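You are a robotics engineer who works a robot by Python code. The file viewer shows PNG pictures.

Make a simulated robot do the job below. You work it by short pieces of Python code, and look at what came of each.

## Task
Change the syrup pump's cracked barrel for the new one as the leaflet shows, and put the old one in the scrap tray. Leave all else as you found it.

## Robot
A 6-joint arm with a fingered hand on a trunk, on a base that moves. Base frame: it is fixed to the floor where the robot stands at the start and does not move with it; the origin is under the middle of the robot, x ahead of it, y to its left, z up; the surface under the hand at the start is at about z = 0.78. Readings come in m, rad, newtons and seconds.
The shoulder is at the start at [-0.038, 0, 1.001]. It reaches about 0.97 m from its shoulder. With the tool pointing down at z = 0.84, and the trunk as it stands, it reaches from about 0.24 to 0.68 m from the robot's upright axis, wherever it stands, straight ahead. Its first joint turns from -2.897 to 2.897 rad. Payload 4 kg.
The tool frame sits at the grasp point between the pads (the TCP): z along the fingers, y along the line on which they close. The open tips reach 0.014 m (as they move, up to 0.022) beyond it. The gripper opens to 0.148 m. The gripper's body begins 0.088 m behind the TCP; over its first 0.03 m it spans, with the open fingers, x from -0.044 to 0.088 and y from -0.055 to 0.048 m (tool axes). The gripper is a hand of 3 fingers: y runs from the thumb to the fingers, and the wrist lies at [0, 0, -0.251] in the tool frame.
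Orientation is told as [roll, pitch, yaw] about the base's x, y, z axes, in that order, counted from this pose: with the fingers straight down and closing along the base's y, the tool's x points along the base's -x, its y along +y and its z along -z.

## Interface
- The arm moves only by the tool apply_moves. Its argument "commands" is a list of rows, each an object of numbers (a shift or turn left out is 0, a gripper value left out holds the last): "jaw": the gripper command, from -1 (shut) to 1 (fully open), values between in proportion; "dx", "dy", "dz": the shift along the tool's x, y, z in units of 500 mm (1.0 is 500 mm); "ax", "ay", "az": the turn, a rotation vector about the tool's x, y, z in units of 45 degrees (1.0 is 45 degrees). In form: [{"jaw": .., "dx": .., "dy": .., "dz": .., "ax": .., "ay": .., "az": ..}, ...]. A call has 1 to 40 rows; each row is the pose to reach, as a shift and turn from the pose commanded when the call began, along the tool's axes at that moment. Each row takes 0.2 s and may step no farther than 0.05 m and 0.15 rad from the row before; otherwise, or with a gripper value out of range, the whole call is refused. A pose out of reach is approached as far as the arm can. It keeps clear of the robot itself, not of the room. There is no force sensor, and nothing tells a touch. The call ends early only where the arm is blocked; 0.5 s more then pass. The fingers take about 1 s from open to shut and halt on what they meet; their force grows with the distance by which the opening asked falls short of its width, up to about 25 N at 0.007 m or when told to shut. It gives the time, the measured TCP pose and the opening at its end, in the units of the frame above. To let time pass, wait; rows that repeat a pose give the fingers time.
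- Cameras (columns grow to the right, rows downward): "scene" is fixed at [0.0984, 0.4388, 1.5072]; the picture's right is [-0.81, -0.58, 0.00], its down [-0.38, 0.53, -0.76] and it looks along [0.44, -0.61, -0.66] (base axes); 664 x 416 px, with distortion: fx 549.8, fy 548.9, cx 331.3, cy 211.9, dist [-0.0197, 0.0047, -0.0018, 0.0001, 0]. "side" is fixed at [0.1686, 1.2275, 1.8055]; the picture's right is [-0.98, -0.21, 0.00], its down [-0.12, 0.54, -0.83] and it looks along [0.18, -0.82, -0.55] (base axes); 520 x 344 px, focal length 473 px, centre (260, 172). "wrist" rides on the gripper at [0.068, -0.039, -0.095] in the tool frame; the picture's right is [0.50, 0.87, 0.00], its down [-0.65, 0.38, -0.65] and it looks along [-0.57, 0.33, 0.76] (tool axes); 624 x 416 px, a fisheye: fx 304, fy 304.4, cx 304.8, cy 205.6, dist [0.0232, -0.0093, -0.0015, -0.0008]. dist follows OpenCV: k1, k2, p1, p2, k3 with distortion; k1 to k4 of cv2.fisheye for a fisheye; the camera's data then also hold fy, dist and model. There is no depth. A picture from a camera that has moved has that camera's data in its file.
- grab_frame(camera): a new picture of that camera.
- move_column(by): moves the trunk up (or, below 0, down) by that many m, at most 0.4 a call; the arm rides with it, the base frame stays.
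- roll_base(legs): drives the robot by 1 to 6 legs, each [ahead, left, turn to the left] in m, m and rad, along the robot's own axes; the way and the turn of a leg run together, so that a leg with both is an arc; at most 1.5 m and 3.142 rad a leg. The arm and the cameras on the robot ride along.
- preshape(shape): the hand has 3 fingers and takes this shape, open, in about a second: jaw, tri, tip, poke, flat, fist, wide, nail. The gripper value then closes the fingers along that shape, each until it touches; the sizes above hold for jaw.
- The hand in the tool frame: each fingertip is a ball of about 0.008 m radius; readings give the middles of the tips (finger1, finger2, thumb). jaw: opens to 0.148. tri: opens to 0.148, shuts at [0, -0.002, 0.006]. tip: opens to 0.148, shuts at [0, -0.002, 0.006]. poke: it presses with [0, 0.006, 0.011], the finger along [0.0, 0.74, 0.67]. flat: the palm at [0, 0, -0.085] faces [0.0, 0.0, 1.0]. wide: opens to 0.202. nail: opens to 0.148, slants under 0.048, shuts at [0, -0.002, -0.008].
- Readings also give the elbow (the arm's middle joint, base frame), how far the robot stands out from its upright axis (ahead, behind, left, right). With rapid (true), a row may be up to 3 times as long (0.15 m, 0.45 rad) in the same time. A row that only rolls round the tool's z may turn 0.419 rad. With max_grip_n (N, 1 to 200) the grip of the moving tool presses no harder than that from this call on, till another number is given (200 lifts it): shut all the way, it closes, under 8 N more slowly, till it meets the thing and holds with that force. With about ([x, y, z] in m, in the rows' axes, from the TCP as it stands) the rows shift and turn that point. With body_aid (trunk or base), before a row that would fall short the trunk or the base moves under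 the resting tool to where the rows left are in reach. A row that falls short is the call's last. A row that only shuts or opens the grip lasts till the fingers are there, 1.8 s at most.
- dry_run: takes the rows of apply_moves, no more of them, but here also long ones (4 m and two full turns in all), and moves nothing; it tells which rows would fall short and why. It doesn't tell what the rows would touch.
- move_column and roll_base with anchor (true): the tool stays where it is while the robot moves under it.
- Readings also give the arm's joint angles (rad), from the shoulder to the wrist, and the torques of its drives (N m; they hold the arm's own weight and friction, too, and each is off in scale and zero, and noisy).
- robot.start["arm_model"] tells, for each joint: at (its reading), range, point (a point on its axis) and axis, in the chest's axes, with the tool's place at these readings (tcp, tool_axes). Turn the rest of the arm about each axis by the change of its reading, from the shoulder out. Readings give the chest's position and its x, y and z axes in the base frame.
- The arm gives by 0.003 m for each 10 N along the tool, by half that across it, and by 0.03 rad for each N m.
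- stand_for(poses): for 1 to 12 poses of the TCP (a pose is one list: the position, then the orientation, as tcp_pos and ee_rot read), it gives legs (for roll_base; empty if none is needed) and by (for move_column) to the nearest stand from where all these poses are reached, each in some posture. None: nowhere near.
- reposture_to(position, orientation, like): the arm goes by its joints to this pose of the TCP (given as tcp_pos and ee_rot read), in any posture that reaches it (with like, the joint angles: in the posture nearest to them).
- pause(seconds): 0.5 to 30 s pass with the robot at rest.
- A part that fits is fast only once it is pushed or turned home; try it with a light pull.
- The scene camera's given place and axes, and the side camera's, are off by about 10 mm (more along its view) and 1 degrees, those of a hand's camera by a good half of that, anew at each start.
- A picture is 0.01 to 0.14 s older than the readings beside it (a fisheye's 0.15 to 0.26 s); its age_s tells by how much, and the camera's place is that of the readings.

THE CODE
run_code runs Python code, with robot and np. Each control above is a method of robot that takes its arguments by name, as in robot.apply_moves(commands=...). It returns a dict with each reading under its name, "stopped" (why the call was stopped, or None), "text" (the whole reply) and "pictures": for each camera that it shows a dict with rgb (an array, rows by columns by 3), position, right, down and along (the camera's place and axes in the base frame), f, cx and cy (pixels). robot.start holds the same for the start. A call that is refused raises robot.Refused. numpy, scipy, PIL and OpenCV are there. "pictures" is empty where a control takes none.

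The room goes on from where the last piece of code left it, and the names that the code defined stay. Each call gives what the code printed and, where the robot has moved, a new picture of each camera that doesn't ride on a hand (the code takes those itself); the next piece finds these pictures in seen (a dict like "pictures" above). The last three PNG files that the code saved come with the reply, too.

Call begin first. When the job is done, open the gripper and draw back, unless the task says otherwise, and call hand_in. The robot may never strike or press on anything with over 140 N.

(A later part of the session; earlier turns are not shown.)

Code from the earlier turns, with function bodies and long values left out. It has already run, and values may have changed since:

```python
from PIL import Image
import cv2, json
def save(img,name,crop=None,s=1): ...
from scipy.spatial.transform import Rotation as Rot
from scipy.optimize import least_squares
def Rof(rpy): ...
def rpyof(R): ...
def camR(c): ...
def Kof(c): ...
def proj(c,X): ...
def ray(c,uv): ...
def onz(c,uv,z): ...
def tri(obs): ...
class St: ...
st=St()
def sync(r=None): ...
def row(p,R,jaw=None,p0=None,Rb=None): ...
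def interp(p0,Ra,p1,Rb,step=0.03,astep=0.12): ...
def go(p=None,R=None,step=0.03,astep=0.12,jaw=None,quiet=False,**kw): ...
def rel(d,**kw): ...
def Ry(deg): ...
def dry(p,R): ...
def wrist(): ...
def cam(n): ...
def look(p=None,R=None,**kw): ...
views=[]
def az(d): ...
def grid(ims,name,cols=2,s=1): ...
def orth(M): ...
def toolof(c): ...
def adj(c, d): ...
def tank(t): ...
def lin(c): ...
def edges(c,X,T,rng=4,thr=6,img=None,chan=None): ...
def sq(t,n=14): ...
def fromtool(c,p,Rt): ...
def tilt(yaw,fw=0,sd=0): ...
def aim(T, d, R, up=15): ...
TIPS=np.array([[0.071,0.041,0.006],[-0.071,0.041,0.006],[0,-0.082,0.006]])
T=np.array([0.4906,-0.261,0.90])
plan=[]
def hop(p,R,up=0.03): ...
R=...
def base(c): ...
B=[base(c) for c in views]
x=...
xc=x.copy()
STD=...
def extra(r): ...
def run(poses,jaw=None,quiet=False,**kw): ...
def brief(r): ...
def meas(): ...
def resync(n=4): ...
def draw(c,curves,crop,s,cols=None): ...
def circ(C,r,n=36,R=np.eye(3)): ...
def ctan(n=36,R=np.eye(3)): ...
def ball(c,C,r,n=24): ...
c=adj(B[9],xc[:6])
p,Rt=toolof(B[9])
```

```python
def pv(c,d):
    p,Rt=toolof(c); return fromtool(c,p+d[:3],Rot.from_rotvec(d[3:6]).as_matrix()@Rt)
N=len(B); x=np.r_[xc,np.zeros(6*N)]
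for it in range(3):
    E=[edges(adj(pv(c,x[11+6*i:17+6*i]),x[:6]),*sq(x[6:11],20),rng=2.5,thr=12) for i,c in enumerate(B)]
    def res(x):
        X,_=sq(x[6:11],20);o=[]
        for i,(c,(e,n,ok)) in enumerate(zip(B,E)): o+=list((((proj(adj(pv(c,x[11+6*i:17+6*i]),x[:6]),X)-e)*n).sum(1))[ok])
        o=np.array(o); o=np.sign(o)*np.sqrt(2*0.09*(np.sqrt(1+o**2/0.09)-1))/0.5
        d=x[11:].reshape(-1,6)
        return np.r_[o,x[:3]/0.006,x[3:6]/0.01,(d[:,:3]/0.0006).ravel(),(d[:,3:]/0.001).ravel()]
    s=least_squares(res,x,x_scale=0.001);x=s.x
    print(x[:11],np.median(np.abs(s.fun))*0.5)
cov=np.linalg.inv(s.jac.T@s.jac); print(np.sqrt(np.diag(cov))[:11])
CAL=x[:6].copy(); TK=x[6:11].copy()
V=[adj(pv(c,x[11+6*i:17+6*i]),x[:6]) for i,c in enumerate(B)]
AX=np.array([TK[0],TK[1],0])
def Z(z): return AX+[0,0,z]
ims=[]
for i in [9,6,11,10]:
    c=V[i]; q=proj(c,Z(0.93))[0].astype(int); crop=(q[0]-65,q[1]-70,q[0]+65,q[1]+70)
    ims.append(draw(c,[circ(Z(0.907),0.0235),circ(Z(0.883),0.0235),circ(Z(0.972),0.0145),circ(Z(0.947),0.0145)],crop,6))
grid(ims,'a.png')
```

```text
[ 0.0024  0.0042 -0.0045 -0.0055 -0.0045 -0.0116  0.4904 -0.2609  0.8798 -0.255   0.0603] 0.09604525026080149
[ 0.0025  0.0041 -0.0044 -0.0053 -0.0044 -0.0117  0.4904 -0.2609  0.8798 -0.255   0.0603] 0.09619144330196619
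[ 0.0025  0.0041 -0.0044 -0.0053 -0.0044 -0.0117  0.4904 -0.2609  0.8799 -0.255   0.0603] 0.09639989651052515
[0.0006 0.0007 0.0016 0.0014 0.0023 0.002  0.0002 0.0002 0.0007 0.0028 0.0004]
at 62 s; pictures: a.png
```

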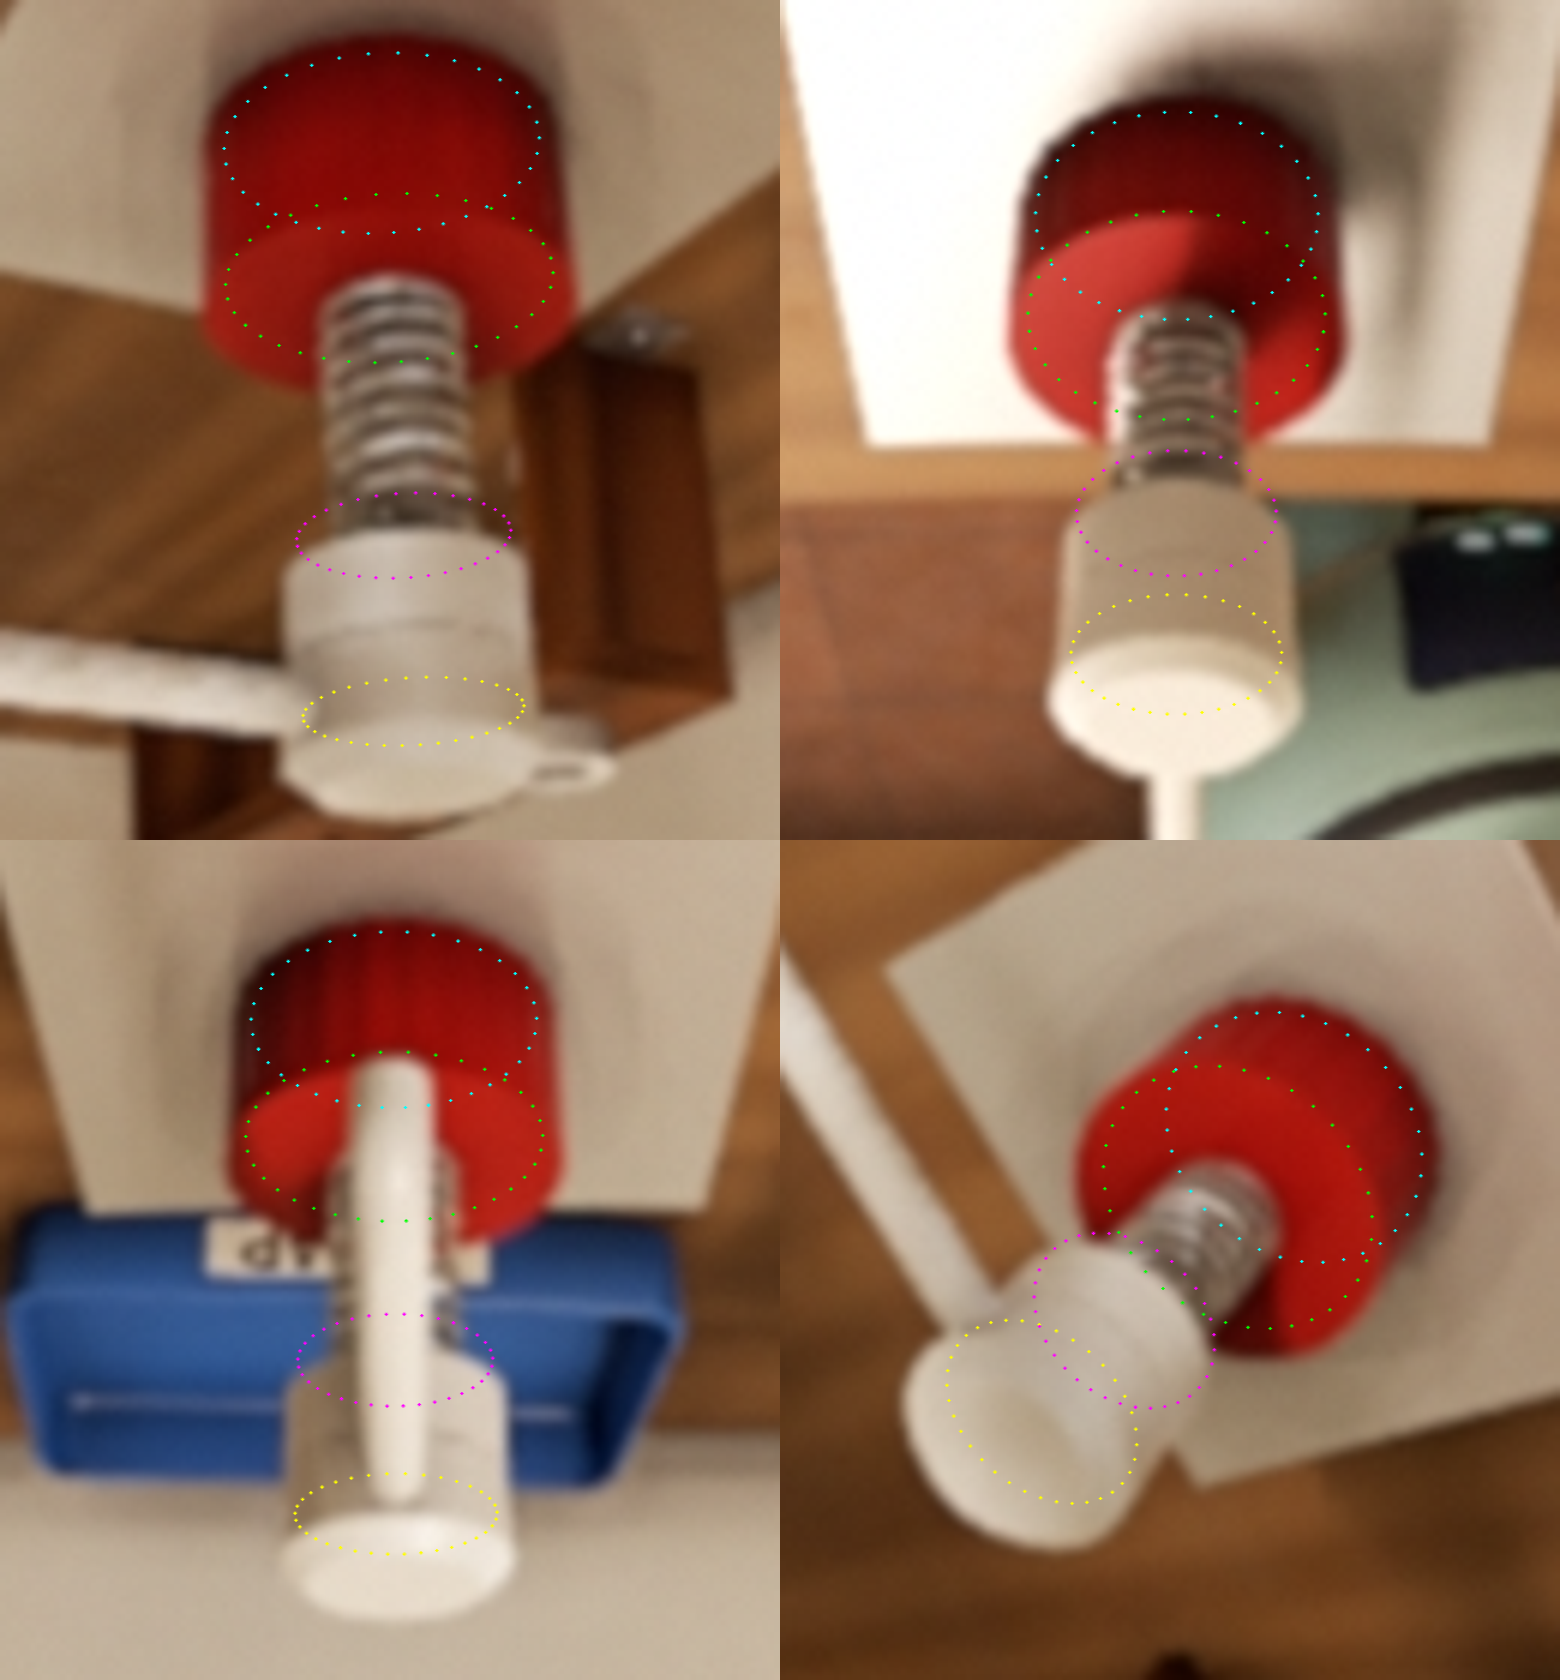

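```python
ims=[]
for i in [9,6,11,10]:
    c=V[i]; q=proj(c,Z(0.93))[0].astype(int); crop=(q[0]-65,q[1]-70,q[0]+65,q[1]+75)
    ims.append(draw(c,[circ(Z(0.911),0.026),circ(Z(0.883),0.026),circ(Z(0.979),0.0165),circ(Z(0.953),0.0165),circ(Z(0.911),0.010),circ(Z(0.982),0.0135)],crop,6))
grid(ims,'a.png')
# spout tip and others
u=az(np.degrees(TK[3]));v=az(np.degrees(TK[3])+90)
print('spout bend',tri([(V[9],(189,575-416+3)),(V[7],(817-624,195)),(V[10],(835-624,481-416))]))
print('leaflet BR',tri([(V[11],(1672-1248,455-416)),(V[12],(408,995-832)),(V[7],(929-624,50)),(V[13],(981-624,962-832))]))
print('screwL',tri([(V[7],(923-624,109)),(V[10],(1014-624,482-416)),(V[8],(1528-1248,39))]))
print('newbarrel',tri([(V[10],(875-624,676-416)),(V[11],(1409-1248,593-416)),(V[13],(664-624,1051-832)),(V[8],(1571-1248,279))]))
```

```text
spout bend (array([ 0.4033, -0.2393,  0.9675]), [[1.6, -0.4], [0.7, -0.2], [-1.8, -1.3]])
leaflet BR (array([ 0.5341, -0.1142,  0.7919]), [[-0.2, 1.4], [0.9, 0.2], [-1.5, -1.0], [-1.8, -0.9]])
screwL (array([ 0.5088, -0.1903,  0.7837]), [[0.2, -0.4], [-0.2, -0.4], [-0.1, 0.4]])
newbarrel (array([ 0.6179, -0.5337,  0.8938]), [[0.2, 0.9], [-1.1, -0.5], [1.8, 0.9], [-0.9, 0.1]])
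at 62 s; pictures: a.png
```

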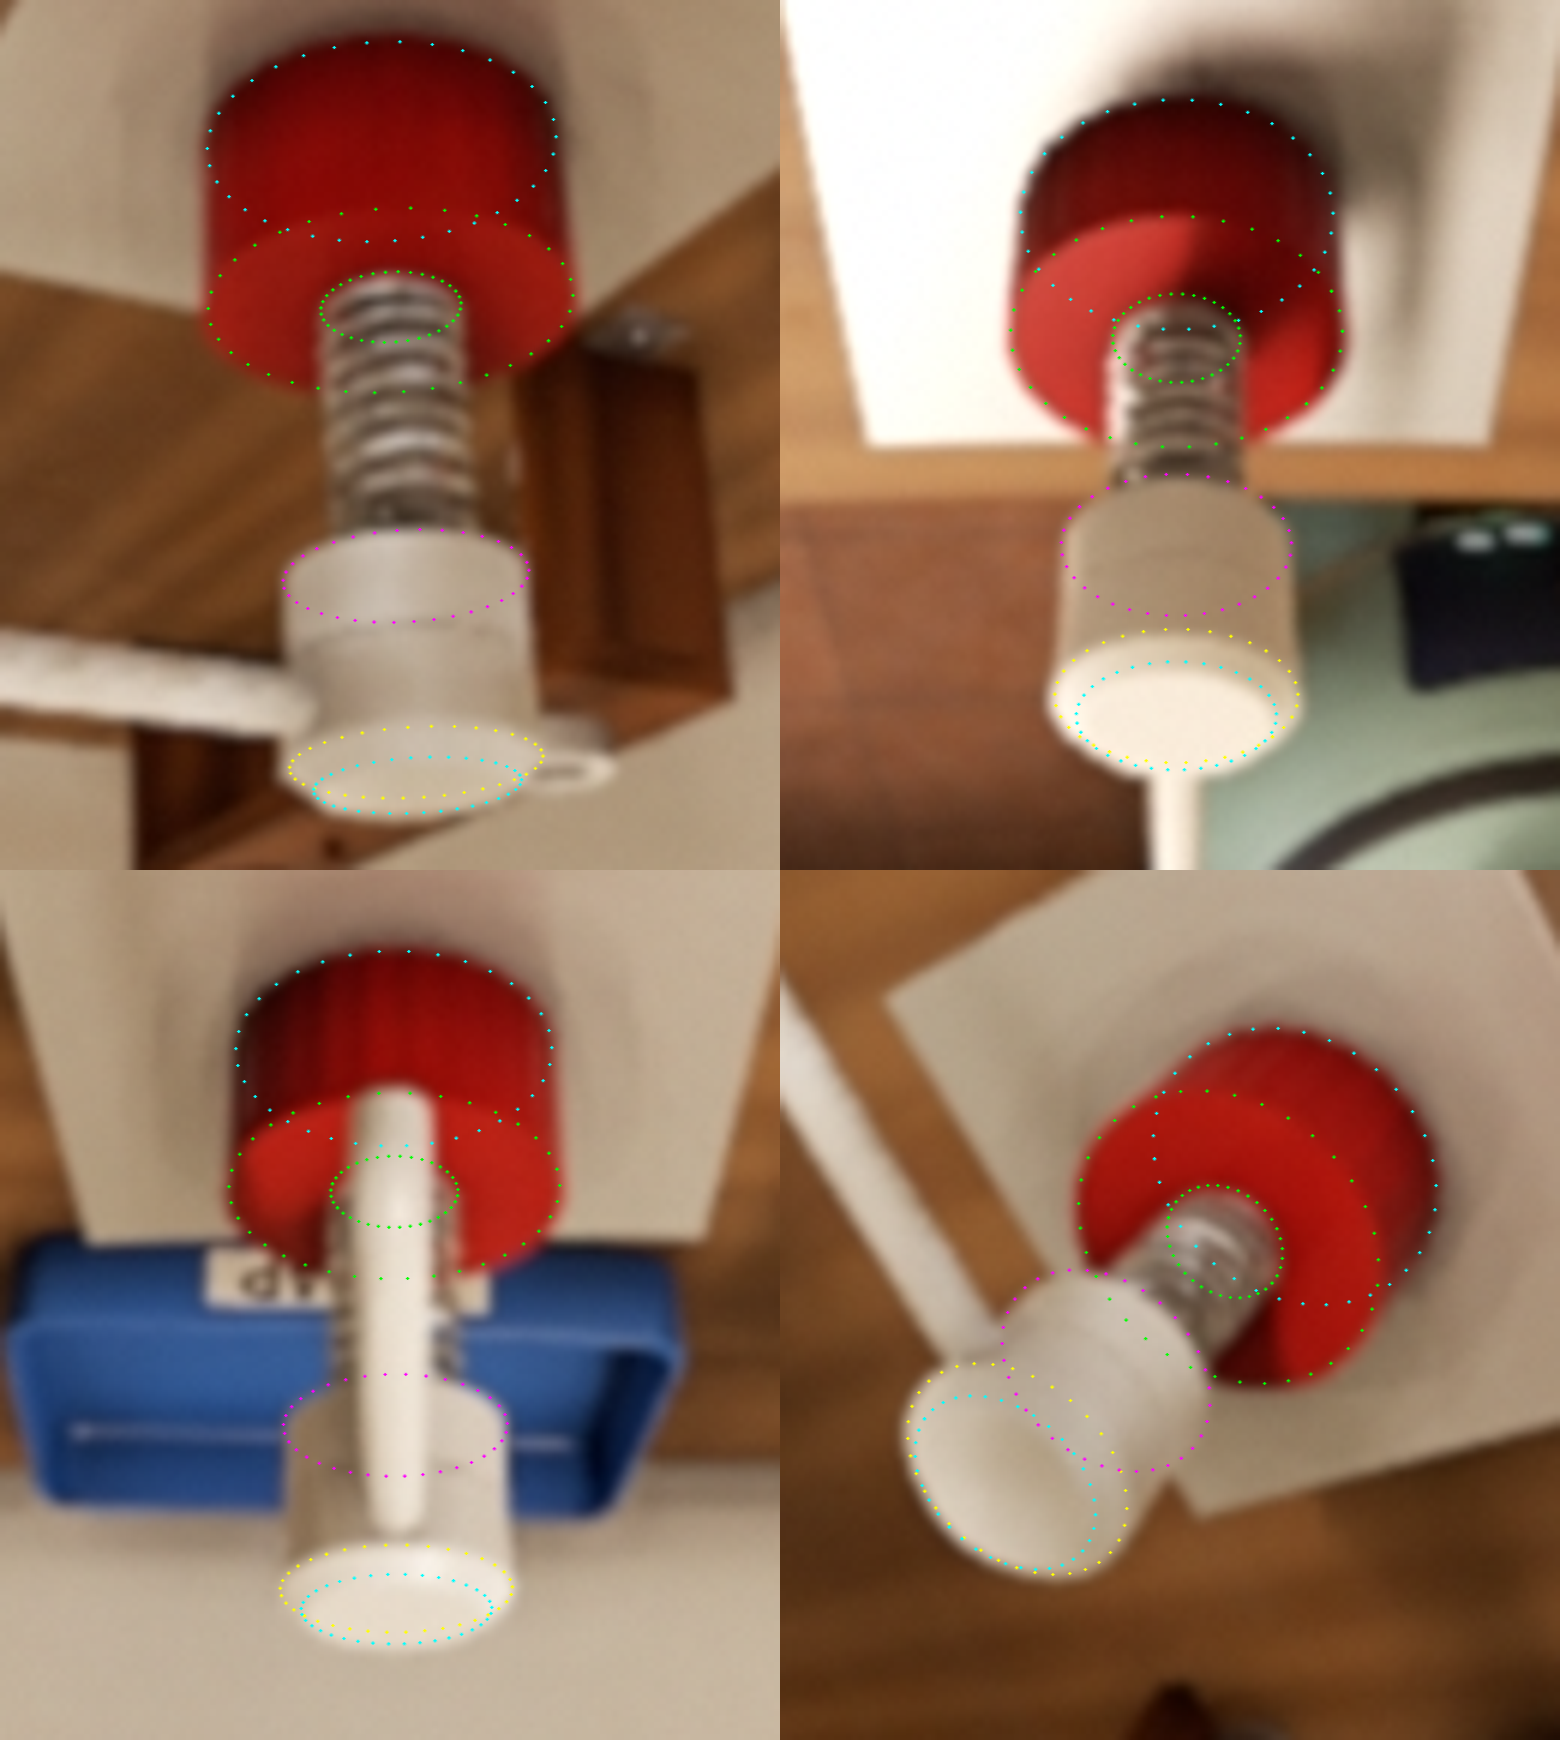

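```python
def C_(c): 
    o=adj(base(c),CAL); o['tool']=toolof(base(c)); return o
RV=[]
RC=np.array([0.592,-0.63,0.885])
for yaw,fw,sd,d,up,T_ in [(-44,30,0,0.24,15,RC+[0,0,-0.02]),(-44,0,0,0.20,18,RC),(-44,-15,0,0.20,15,RC+0.05*v),(-104,0,0,0.20,18,RC+0.06*v),(-44,0,0,0.2,18,RC-0.05*v)]:
    R=tilt(yaw,fw,sd);p=aim(T_,d,R,up);print(p,(p+TIPS@R.T).round(3).tolist())
    print(robot.dry_run(commands=[row(p,R)])['text'].split('\n')[0])
```

```text
[ 0.5112 -0.6101  0.9567] [[0.497, -0.533, 0.931], [0.583, -0.628, 0.993], [0.462, -0.671, 0.931]]
every row is in reach
[ 0.5927 -0.6304  0.9743] [[0.57, -0.552, 0.968], [0.672, -0.65, 0.968], [0.536, -0.689, 0.968]]
every row is in reach
[ 0.6177 -0.5851  0.9694] [[0.595, -0.506, 0.974], [0.693, -0.604, 0.942], [0.561, -0.644, 0.974]]
would fall short: row 1 (row 1: joint 5 at its end (1 is at the shoulder); short by 0.02 m and 0.017 rad; the last pose is in reach with the trunk moved by 0.1 m; with body_aid the robot looks for a place from which the rows are in reach)
[ 0.6071 -0.5728  0.9743] [[0.664, -0.514, 0.968], [0.63, -0.652, 0.968], [0.528, -0.553, 0.968]]
every row is in reach
[ 0.5801 -0.6788  0.9743] [[0.557, -0.6, 0.968], [0.66, -0.699, 0.968], [0.523, -0.738, 0.968]]
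every row is in reach
at 62 s; pictures: scene, side
```

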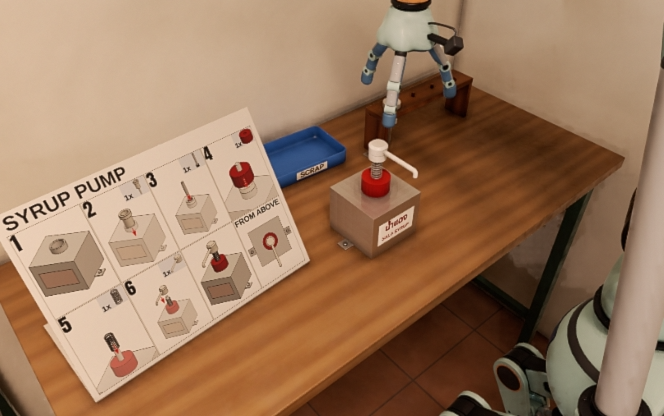

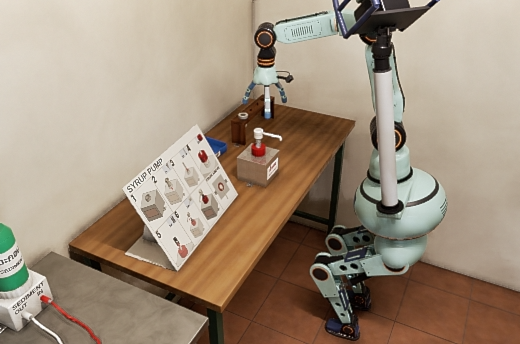

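```python
go([0.48,-0.50,1.06],quiet=True)
for yaw,fw,sd,d,up,T_ in [(-44,30,0,0.24,15,RC+[0,0,-0.02]),(-44,0,0,0.20,18,RC),(-44,0,0,0.2,18,RC-0.05*v),(-104,0,0,0.20,18,RC+0.06*v),(-44,0,0,0.18,18,RC+0.1*v)]:
    R=tilt(yaw,fw,sd);p=aim(T_,d,R,up)
    r=hop(p,R,0.01)
    if r['stopped']: break
    c=look(); brief(st.r); RV.append(C_(c))
save(RV[0],'a.png',(100,0,520,300),3.5); grid(RV[1:],'b.png',2,1.4)
```

```text
t 66.1 tcp [0.511, -0.6121, 0.955] err mm [-0.2 -2.  -1.7] rot [ 16.2 -25.7 -47.7] gap 0.1479 stop None
t 68.2 tcp [0.5921, -0.6326, 0.9751] err mm [-0.6 -2.2  0.8] rot [  0.   -0.2 -44.1] gap 0.1479 stop None
t 69.5 tcp [0.5784, -0.68, 0.9758] err mm [-1.7 -1.2  1.5] rot [ -0.2  -0.2 -44.1] gap 0.1479 stop None
t 72.3 tcp [0.6042, -0.5714, 0.9762] err mm [-2.9  1.4  1.9] rot [   0.1   -0.2 -104.3] gap 0.1479 stop None
t 75.3 tcp [0.6235, -0.5366, 0.9576] err mm [-2.  -1.1  1.7] rot [ -0.2  -0.3 -44.1] gap 0.1479 stop None
at 75 s; pictures: scene, side, a.png, b.png
```

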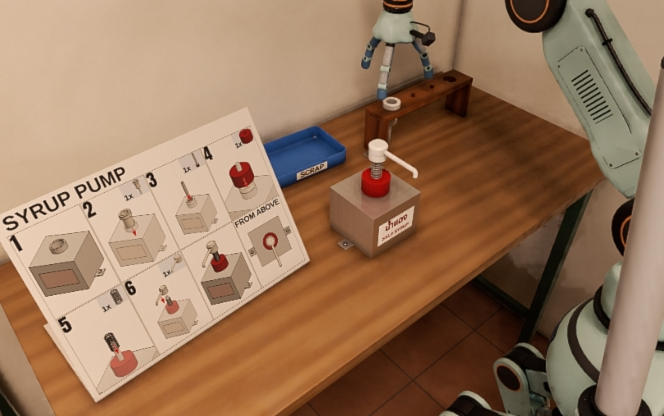

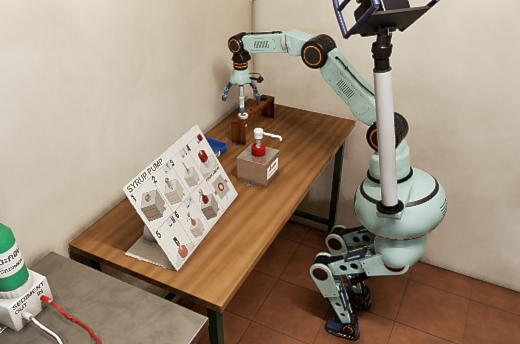

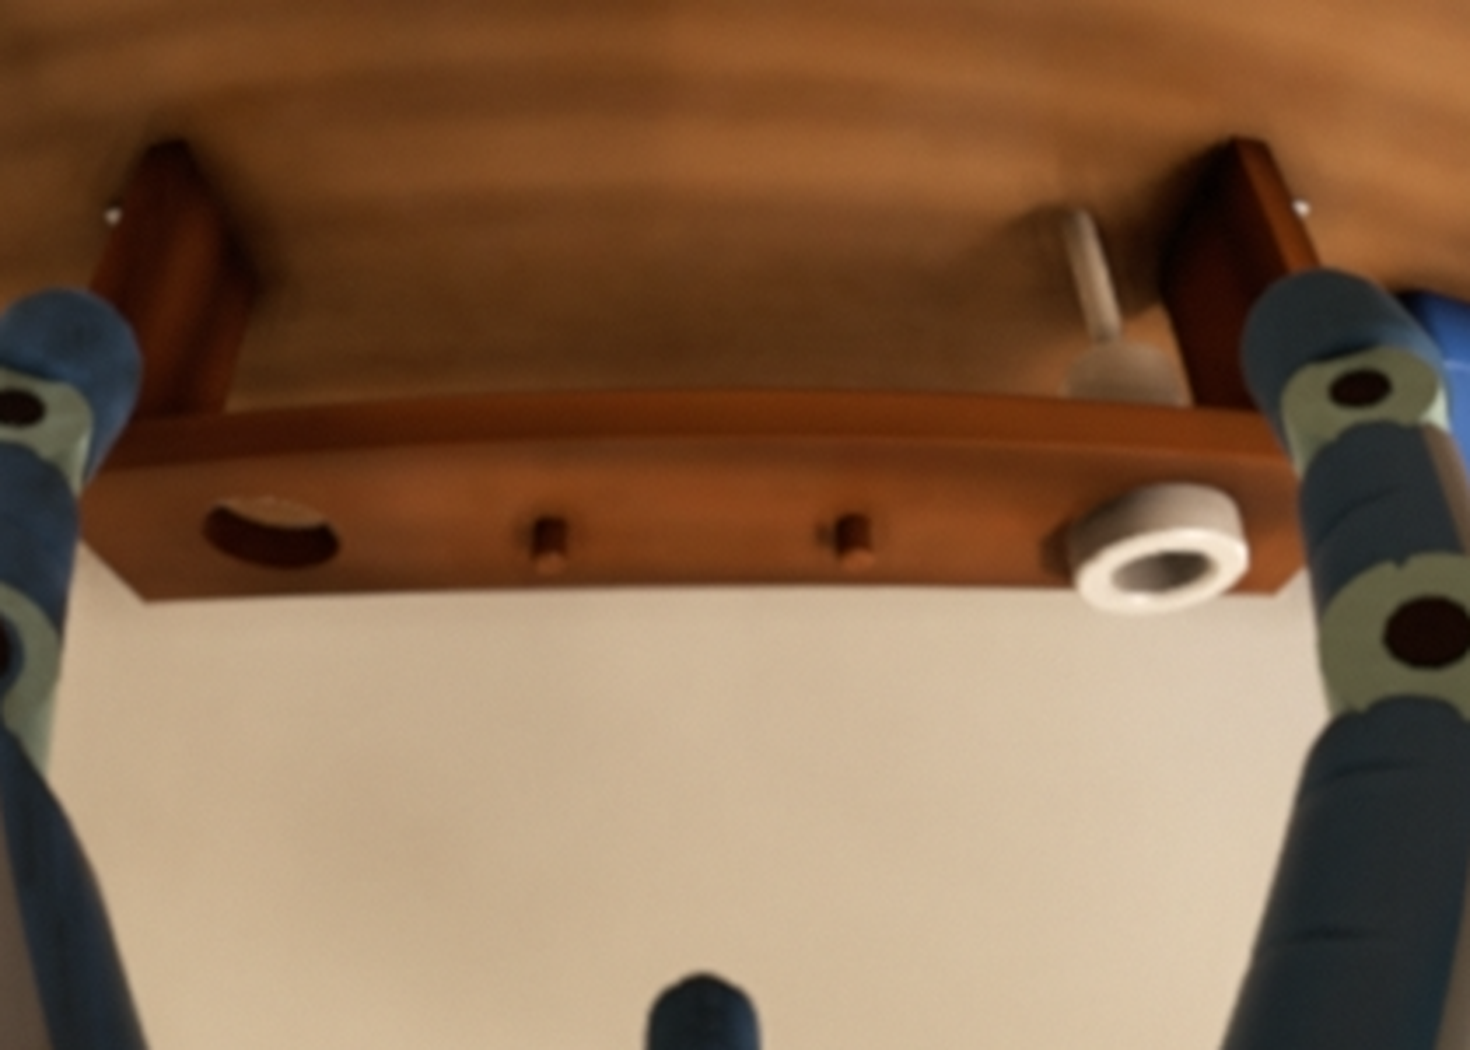

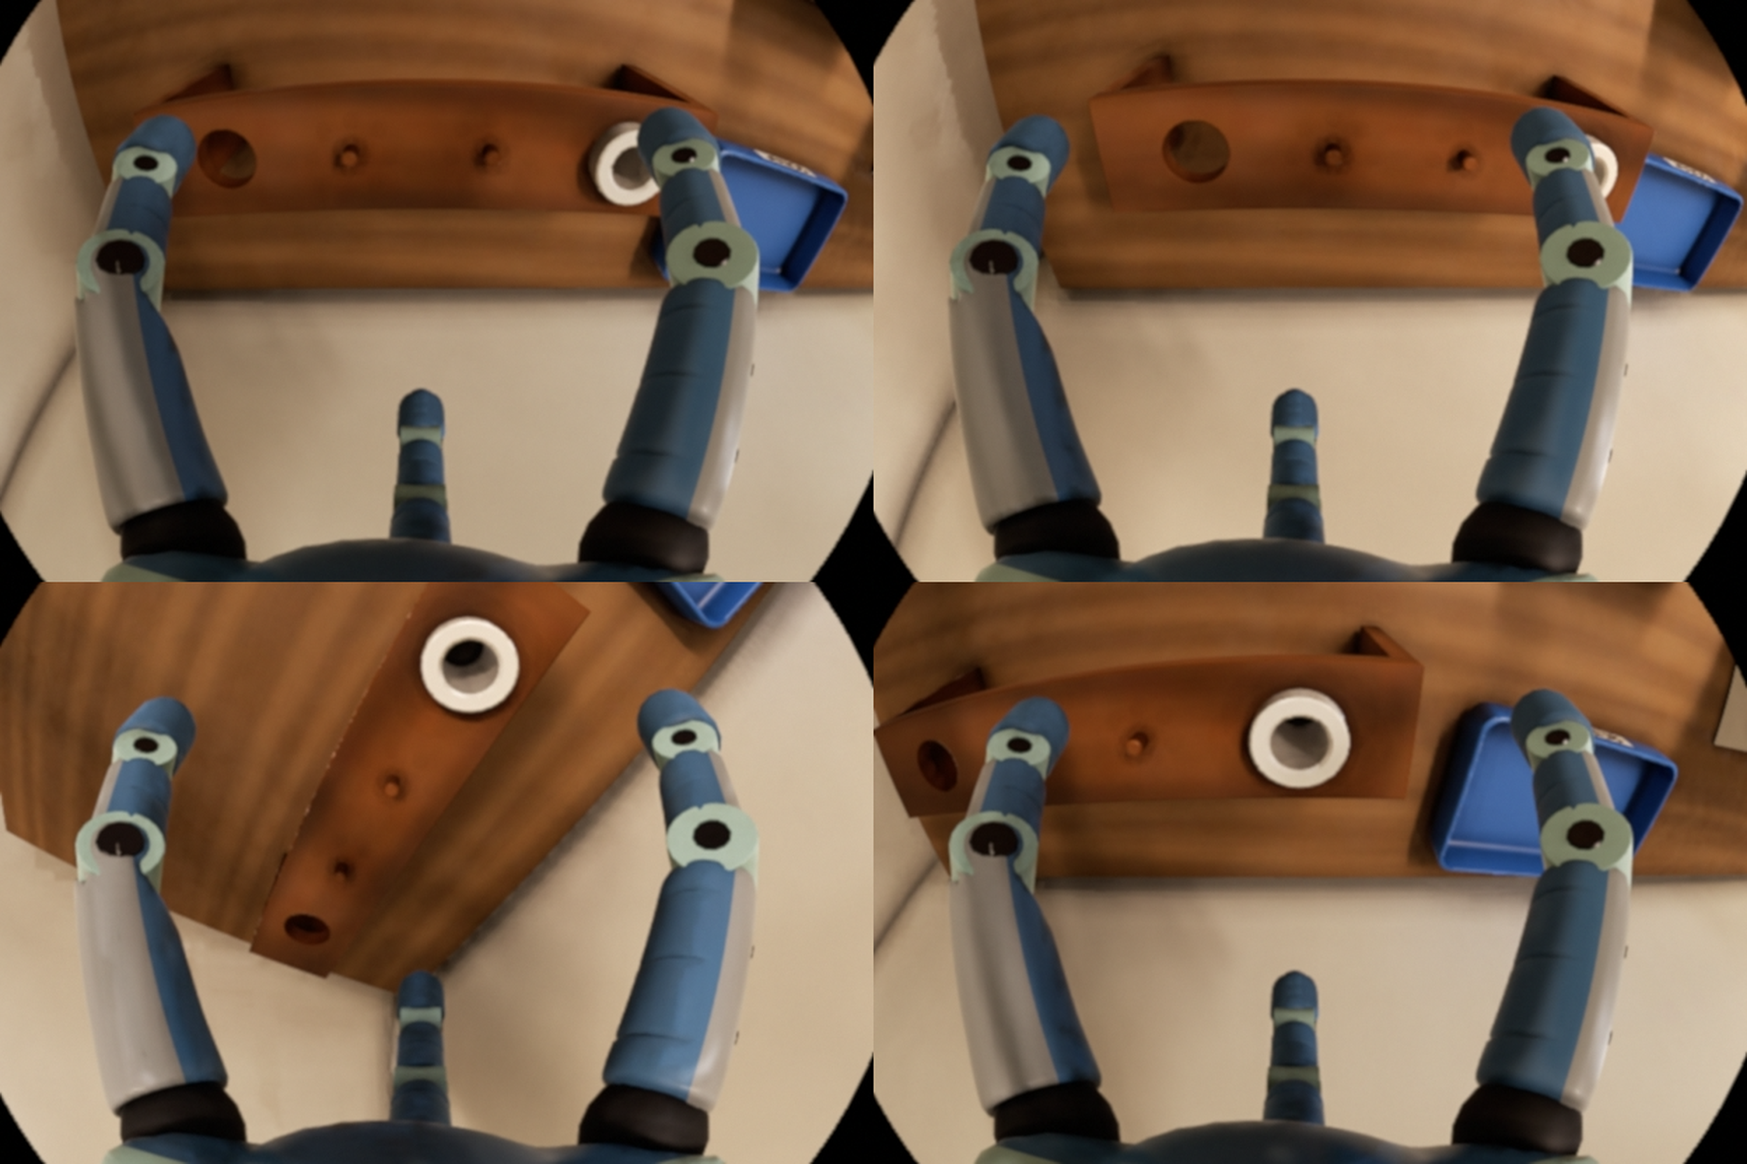

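```python
def g(k,x,y,s=1.4): return (RV[k],((x-(k-1)%2*624*s+0.5)/s-0.5,(y-(k-1)//2*416*s+0.5)/s-0.5))
def g0(x,y): return (RV[0],((x+0.5)/3.5-0.5+100,(y+0.5)/3.5-0.5))
print('pegA top',tri([g0(856,560),g(1,494,158),g(2,1471,162),g(3,391,789),g(4,1134,747)]))
print('pegB top',tri([g0(549,565),g(1,347,159),g(2,1334,158),g(3,341,874)]))
print('hole',tri([g0(271,531),g(1,227,159),g(2,1196,151),g(3,306,929),g(4,937,765)]))
print('barrel',tri([g0(1163,569),g(3,470,665),g(4,1299,743)]))
print('corner BR',tri([g0(146,602),g(2,1113,210),g(3,327,976),g(4,912,816)]))
print('corner BL',tri([g0(1277,596),g(3,590,611),g(4,1405,798)]))
print('corner FL',tri([g(1,716,111),g(2,1654,128),g(4,1423,665)]))
def fitcirc(cs,C,r,rng=3,thr=10,fix=None,n=48,it=4,mask=None,chan=None):
    x=np.r_[C,r]; x00=x.copy()
    for k in range(it):
        E=[edges(c,circ(x[:3],x[3],n),ctan(n),rng=rng if k<2 else min(rng,2),thr=thr,chan=chan) for c in cs]
        if mask is not None: E=[(e,nn,ok&mask(c,circ(x[:3],x[3],n),x[:3])) for c,(e,nn,ok) in zip(cs,E)]
        def res(x):
            o=[]
            for c,(e,nn,ok) in zip(cs,E): o+=list((((proj(c,circ(x[:3],x[3],n))-e)*nn).sum(1))[ok])
            return np.r_[o,[(x[j]-x00[j])*1e5 for j in (fix or [])]]
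        s=least_squares(res,x,loss='soft_l1',f_scale=0.4,x_scale=0.001);x=s.x
    return x,np.median(np.abs(s.fun)).round(2),len(s.fun)
```

```text
pegA top (array([ 0.5981, -0.5984,  0.8975]), [[0.7, 0.1], [-0.7, -0.9], [-0.2, 1.0], [-0.1, 0.6], [0.6, -0.6]])
pegB top (array([ 0.5825, -0.6619,  0.8963]), [[0.7, -1.4], [1.1, -0.5], [-0.1, 0.1], [-0.1, 2.2]])
hole (array([ 0.5654, -0.7245,  0.8873]), [[0.5, 0.5], [-0.9, -0.9], [-0.1, 0.2], [0.6, 0.3], [0.4, -0.8]])
barrel (array([ 0.6161, -0.5308,  0.8982]), [[-0.2, 0.1], [0.1, 1.1], [1.2, -1.0]])
corner BR (array([ 0.5844, -0.7821,  0.8849]), [[0.2, -1.8], [1.4, 1.1], [-0.3, 1.2], [-0.7, -0.1]])
corner BL (array([ 0.6595, -0.4906,  0.8881]), [[-0.4, 0.1], [-0.3, 0.1], [0.7, -0.1]])
corner FL (array([ 0.5976, -0.4749,  0.8865]), [[0.4, 0.5], [-0.4, 0.4], [-0.1, -1.2]])
at 75 s; pictures: none, as the robot has not moved
```

```python
ho=fitcirc([RV[k] for k in (0,1,2,3,4)],[0.5654,-0.7245,0.887],0.015,thr=5); print('hole',ho)
bi=fitcirc([RV[k] for k in (0,3,4)],[0.6161,-0.5308,0.898],0.0105,thr=8); print('bore',bi)
bo=fitcirc([RV[k] for k in (0,3,4)],[0.6161,-0.5308,0.898],0.019,thr=8); print('flange',bo)
ims=[]
for k,C,cur in [(0,bo[0],None),(3,bo[0],None),(4,bo[0],None),(0,ho[0],1),(2,ho[0],1),(1,ho[0],1)]:
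    c=RV[k]; q=proj(c,C[:3])[0].astype(int); crop=(q[0]-50,q[1]-55,q[0]+50,q[1]+45)
    cv=[circ(ho[0][:3],ho[0][3]),circ(ho[0][:3]-[0,0,0.01],ho[0][3])] if cur else [circ(bo[0][:3],bo[0][3]),circ(bi[0][:3],bi[0][3]),circ(bo[0][:3]-[0,0,0.011],bo[0][3])]
    ims.append(draw(c,cv,crop,6))
grid(ims,'a.png',3)
c=RV[0]
for nm,pt in dict(tubetip=(1077,212),bodybottom=(1122,372)).items():
    d=ray(c,g0(*pt)[1]); t=((bo[0][:2]-c['position'][:2])@d[:2])/(d[:2]@d[:2]); print(nm,c['position']+t*d)
```

```text
hole (array([ 0.5657, -0.7246,  0.8882,  0.0163]), np.float64(0.4), 236)
bore (array([ 0.6162, -0.5312,  0.8989,  0.0117]), np.float64(0.37), 143)
flange (array([ 0.616 , -0.5309,  0.8992,  0.0204]), np.float64(0.28), 136)
tubetip [ 0.6157 -0.53    0.7859]
bodybottom [ 0.6157 -0.5298  0.8431]
at 75 s; pictures: a.png
```

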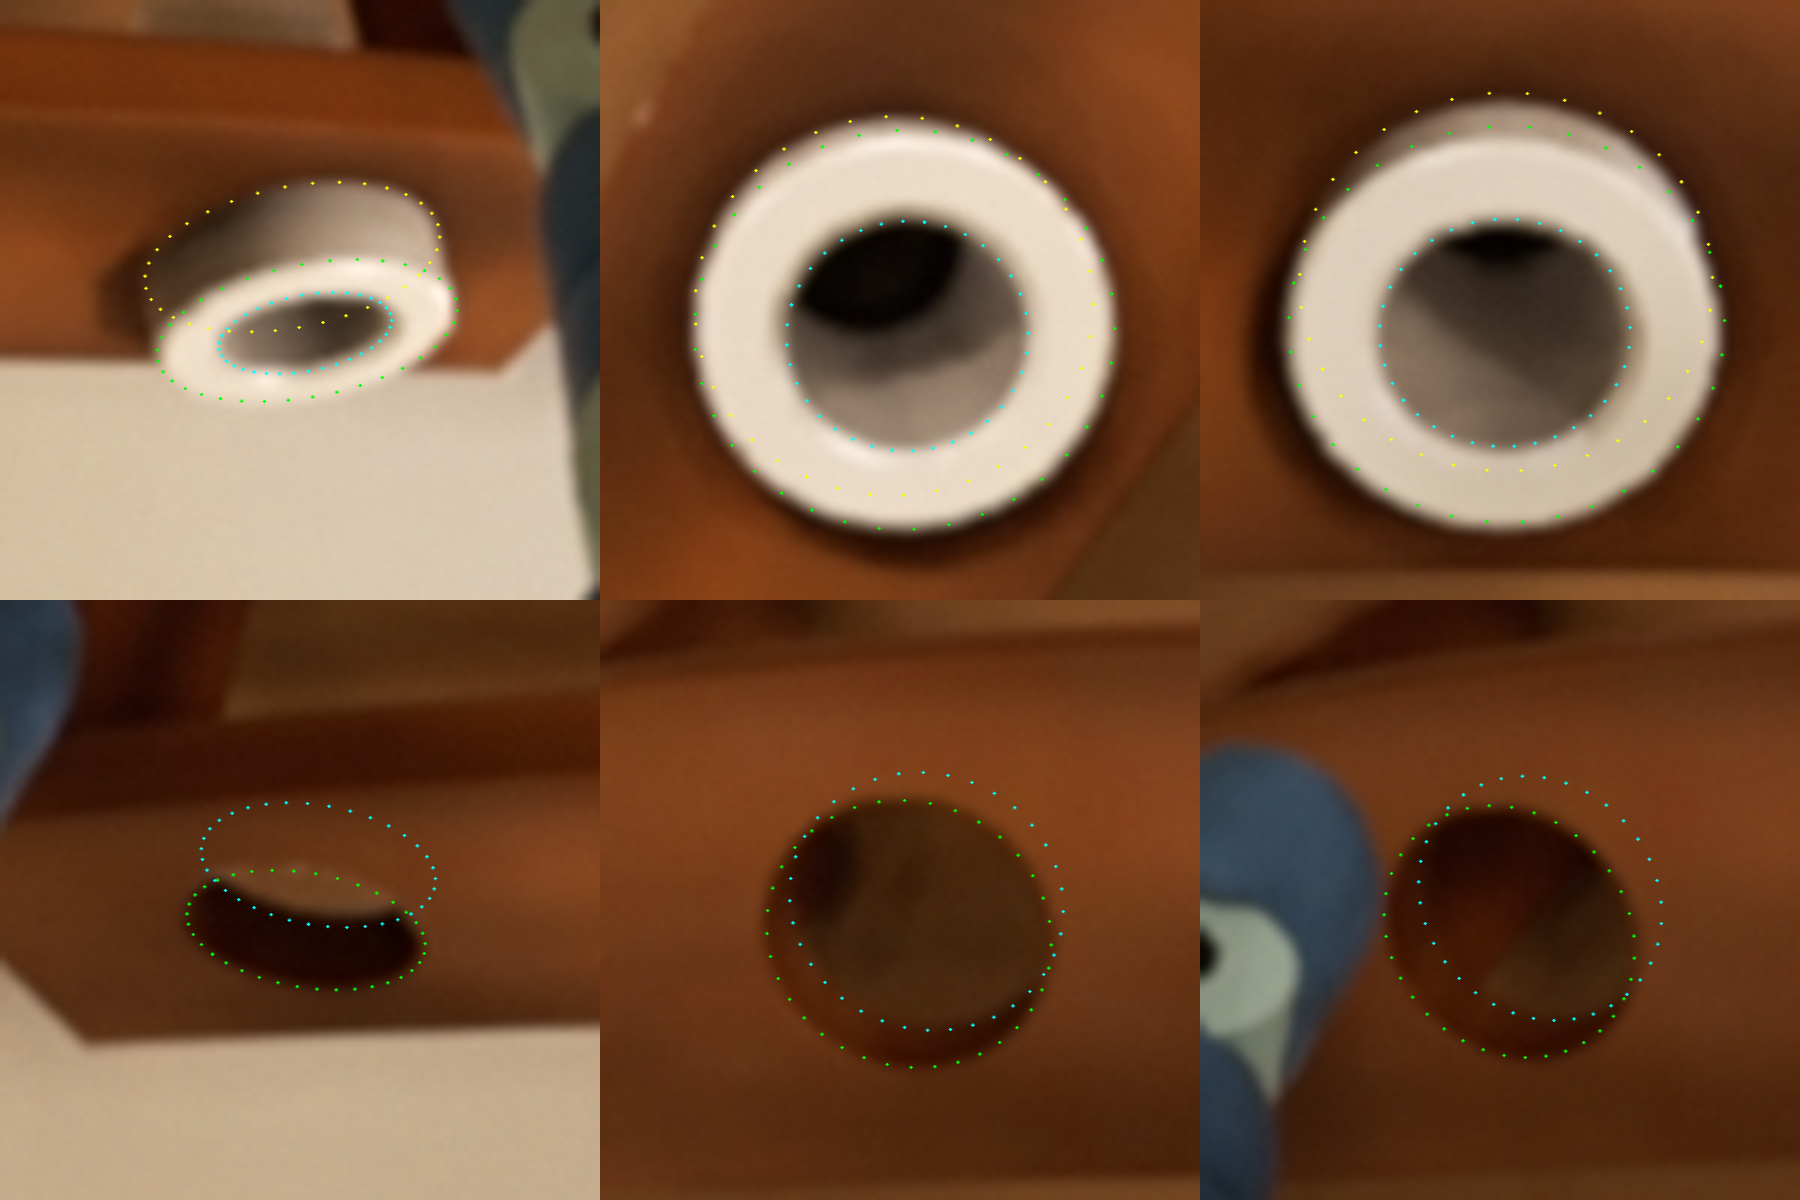

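```python
NB=np.array([0.6160,-0.5310,0]);PA=np.array([0.5982,-0.5984,0]);PB=np.array([0.5822,-0.6616,0]);HO=np.array([0.5657,-0.7246,0])
go([0.56,-0.48,1.0],quiet=True); go([0.42,-0.42,1.02],quiet=True); go([0.36,-0.12,1.02] if False else [0.40,-0.42,1.02],quiet=True)
def grip(j,n=1,quiet=False,**kw):
    r=robot.apply_moves(commands=[dict(jaw=float(j))]*n,**kw); st.r=r; st.jaw=j
    if extra(r): print('NOTE',extra(r))
    if not quiet: print('jaw',j,'gap',r['finger_gap'],r['fingertips'],r['tcp_pos'])
    return r
ims=[]
for sh in ['jaw','tri','tip']:
    r=robot.preshape(shape=sh); print(sh,r['fingertips'])
    for j in [0,-0.4,-0.6,-0.8,-1]:
        grip(j)
        if j in(-0.6,-1): ims.append(cam('scene')['rgb'][0:160,400:560])
    grip(1,quiet=True)
grid(ims,'a.png',3,3.5)
```

```text
jaw [[0.0712, 0.0405, 0.0056], [-0.0708, 0.0411, 0.0062], [0.0006, -0.0817, 0.0059]]
jaw 0 gap 0.0737 [[0.0395, 0.0221, 0.0056], [-0.0387, 0.0222, 0.0057], [0.0002, -0.0443, 0.0059]] [0.4015, -0.4195, 1.0193]
jaw -0.4 gap 0.0429 [[0.0245, 0.0143, 0.005], [-0.0243, 0.014, 0.0053], [0.0005, -0.0296, 0.0051]] [0.4015, -0.4195, 1.0193]
jaw -0.6 gap 0.0289 [[0.0195, 0.0115, 0.0057], [-0.02, 0.0109, 0.0056], [0.0001, -0.0235, 0.0072]] [0.4015, -0.4195, 1.0193]
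jaw -0.8 gap 0.0148 [[0.0101, 0.0055, 0.0041], [-0.0093, 0.005, 0.004], [-0.0003, -0.0134, 0.0057]] [0.4015, -0.4195, 1.0193]
jaw -1 gap 0.0 [[0.0047, 0.0035, 0.0062], [-0.0046, 0.0028, 0.0056], [-0.0005, -0.0059, 0.0063]] [0.4016, -0.4195, 1.0194]
tri [[0.0709, 0.0408, 0.0059], [-0.0705, 0.0411, 0.0057], [-0.0001, -0.0819, 0.0063]]
jaw 0 gap 0.0722 [[0.0374, 0.0224, 0.0063], [-0.0381, 0.0219, 0.007], [0.0006, -0.0447, 0.0054]] [0.4015, -0.4195, 1.0193]
jaw -0.4 gap 0.0455 [[0.0258, 0.0148, 0.0056], [-0.0248, 0.0156, 0.0054], [0.0, -0.0303, 0.0047]] [0.4015, -0.4195, 1.0193]
jaw -0.6 gap 0.0277 [[0.0187, 0.0111, 0.0063], [-0.019, 0.0107, 0.006], [0.0, -0.0223, 0.0056]] [0.4015, -0.4194, 1.0193]
jaw -0.8 gap 0.0143 [[0.0056, 0.0039, 0.0007], [-0.006, 0.0032, 0.0006], [-0.0001, -0.0077, 0.0013]] [0.4016, -0.4195, 1.0193]
jaw -1 gap 0.0 [[0.0049, 0.0037, 0.0055], [-0.0052, 0.0044, 0.0061], [-0.0003, -0.005, 0.0067]] [0.4016, -0.4195, 1.0194]
tip [[0.071, 0.0407, 0.0057], [-0.0716, 0.0416, 0.006], [0.0004, -0.0819, 0.0061]]
jaw 0 gap 0.0737 [[0.0386, 0.0223, 0.0066], [-0.0393, 0.0218, 0.0066], [-0.0006, -0.0444, 0.0059]] [0.4015, -0.4195, 1.0193]
jaw -0.4 gap 0.0433 [[0.0248, 0.0141, 0.0055], [-0.0256, 0.0155, 0.006], [-0.0004, -0.0294, 0.0052]] [0.4015, -0.4195, 1.0193]
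jaw -0.6 gap 0.0306 [[0.0185, 0.0107, 0.0056], [-0.0193, 0.0115, 0.0056], [0.0004, -0.0233, 0.0047]] [0.4015, -0.4195, 1.0193]
jaw -0.8 gap 0.0136 [[0.0108, 0.0063, 0.0049], [-0.0112, 0.0057, 0.0053], [0.0, -0.0147, 0.0057]] [0.4016, -0.4195, 1.0193]
jaw -1 gap 0.0 [[0.005, 0.0032, 0.0068], [-0.0057, 0.0038, 0.0056], [0.0001, -0.006, 0.006]] [0.4016, -0.4195, 1.0194]
at 107 s; pictures: scene, side, a.png
```

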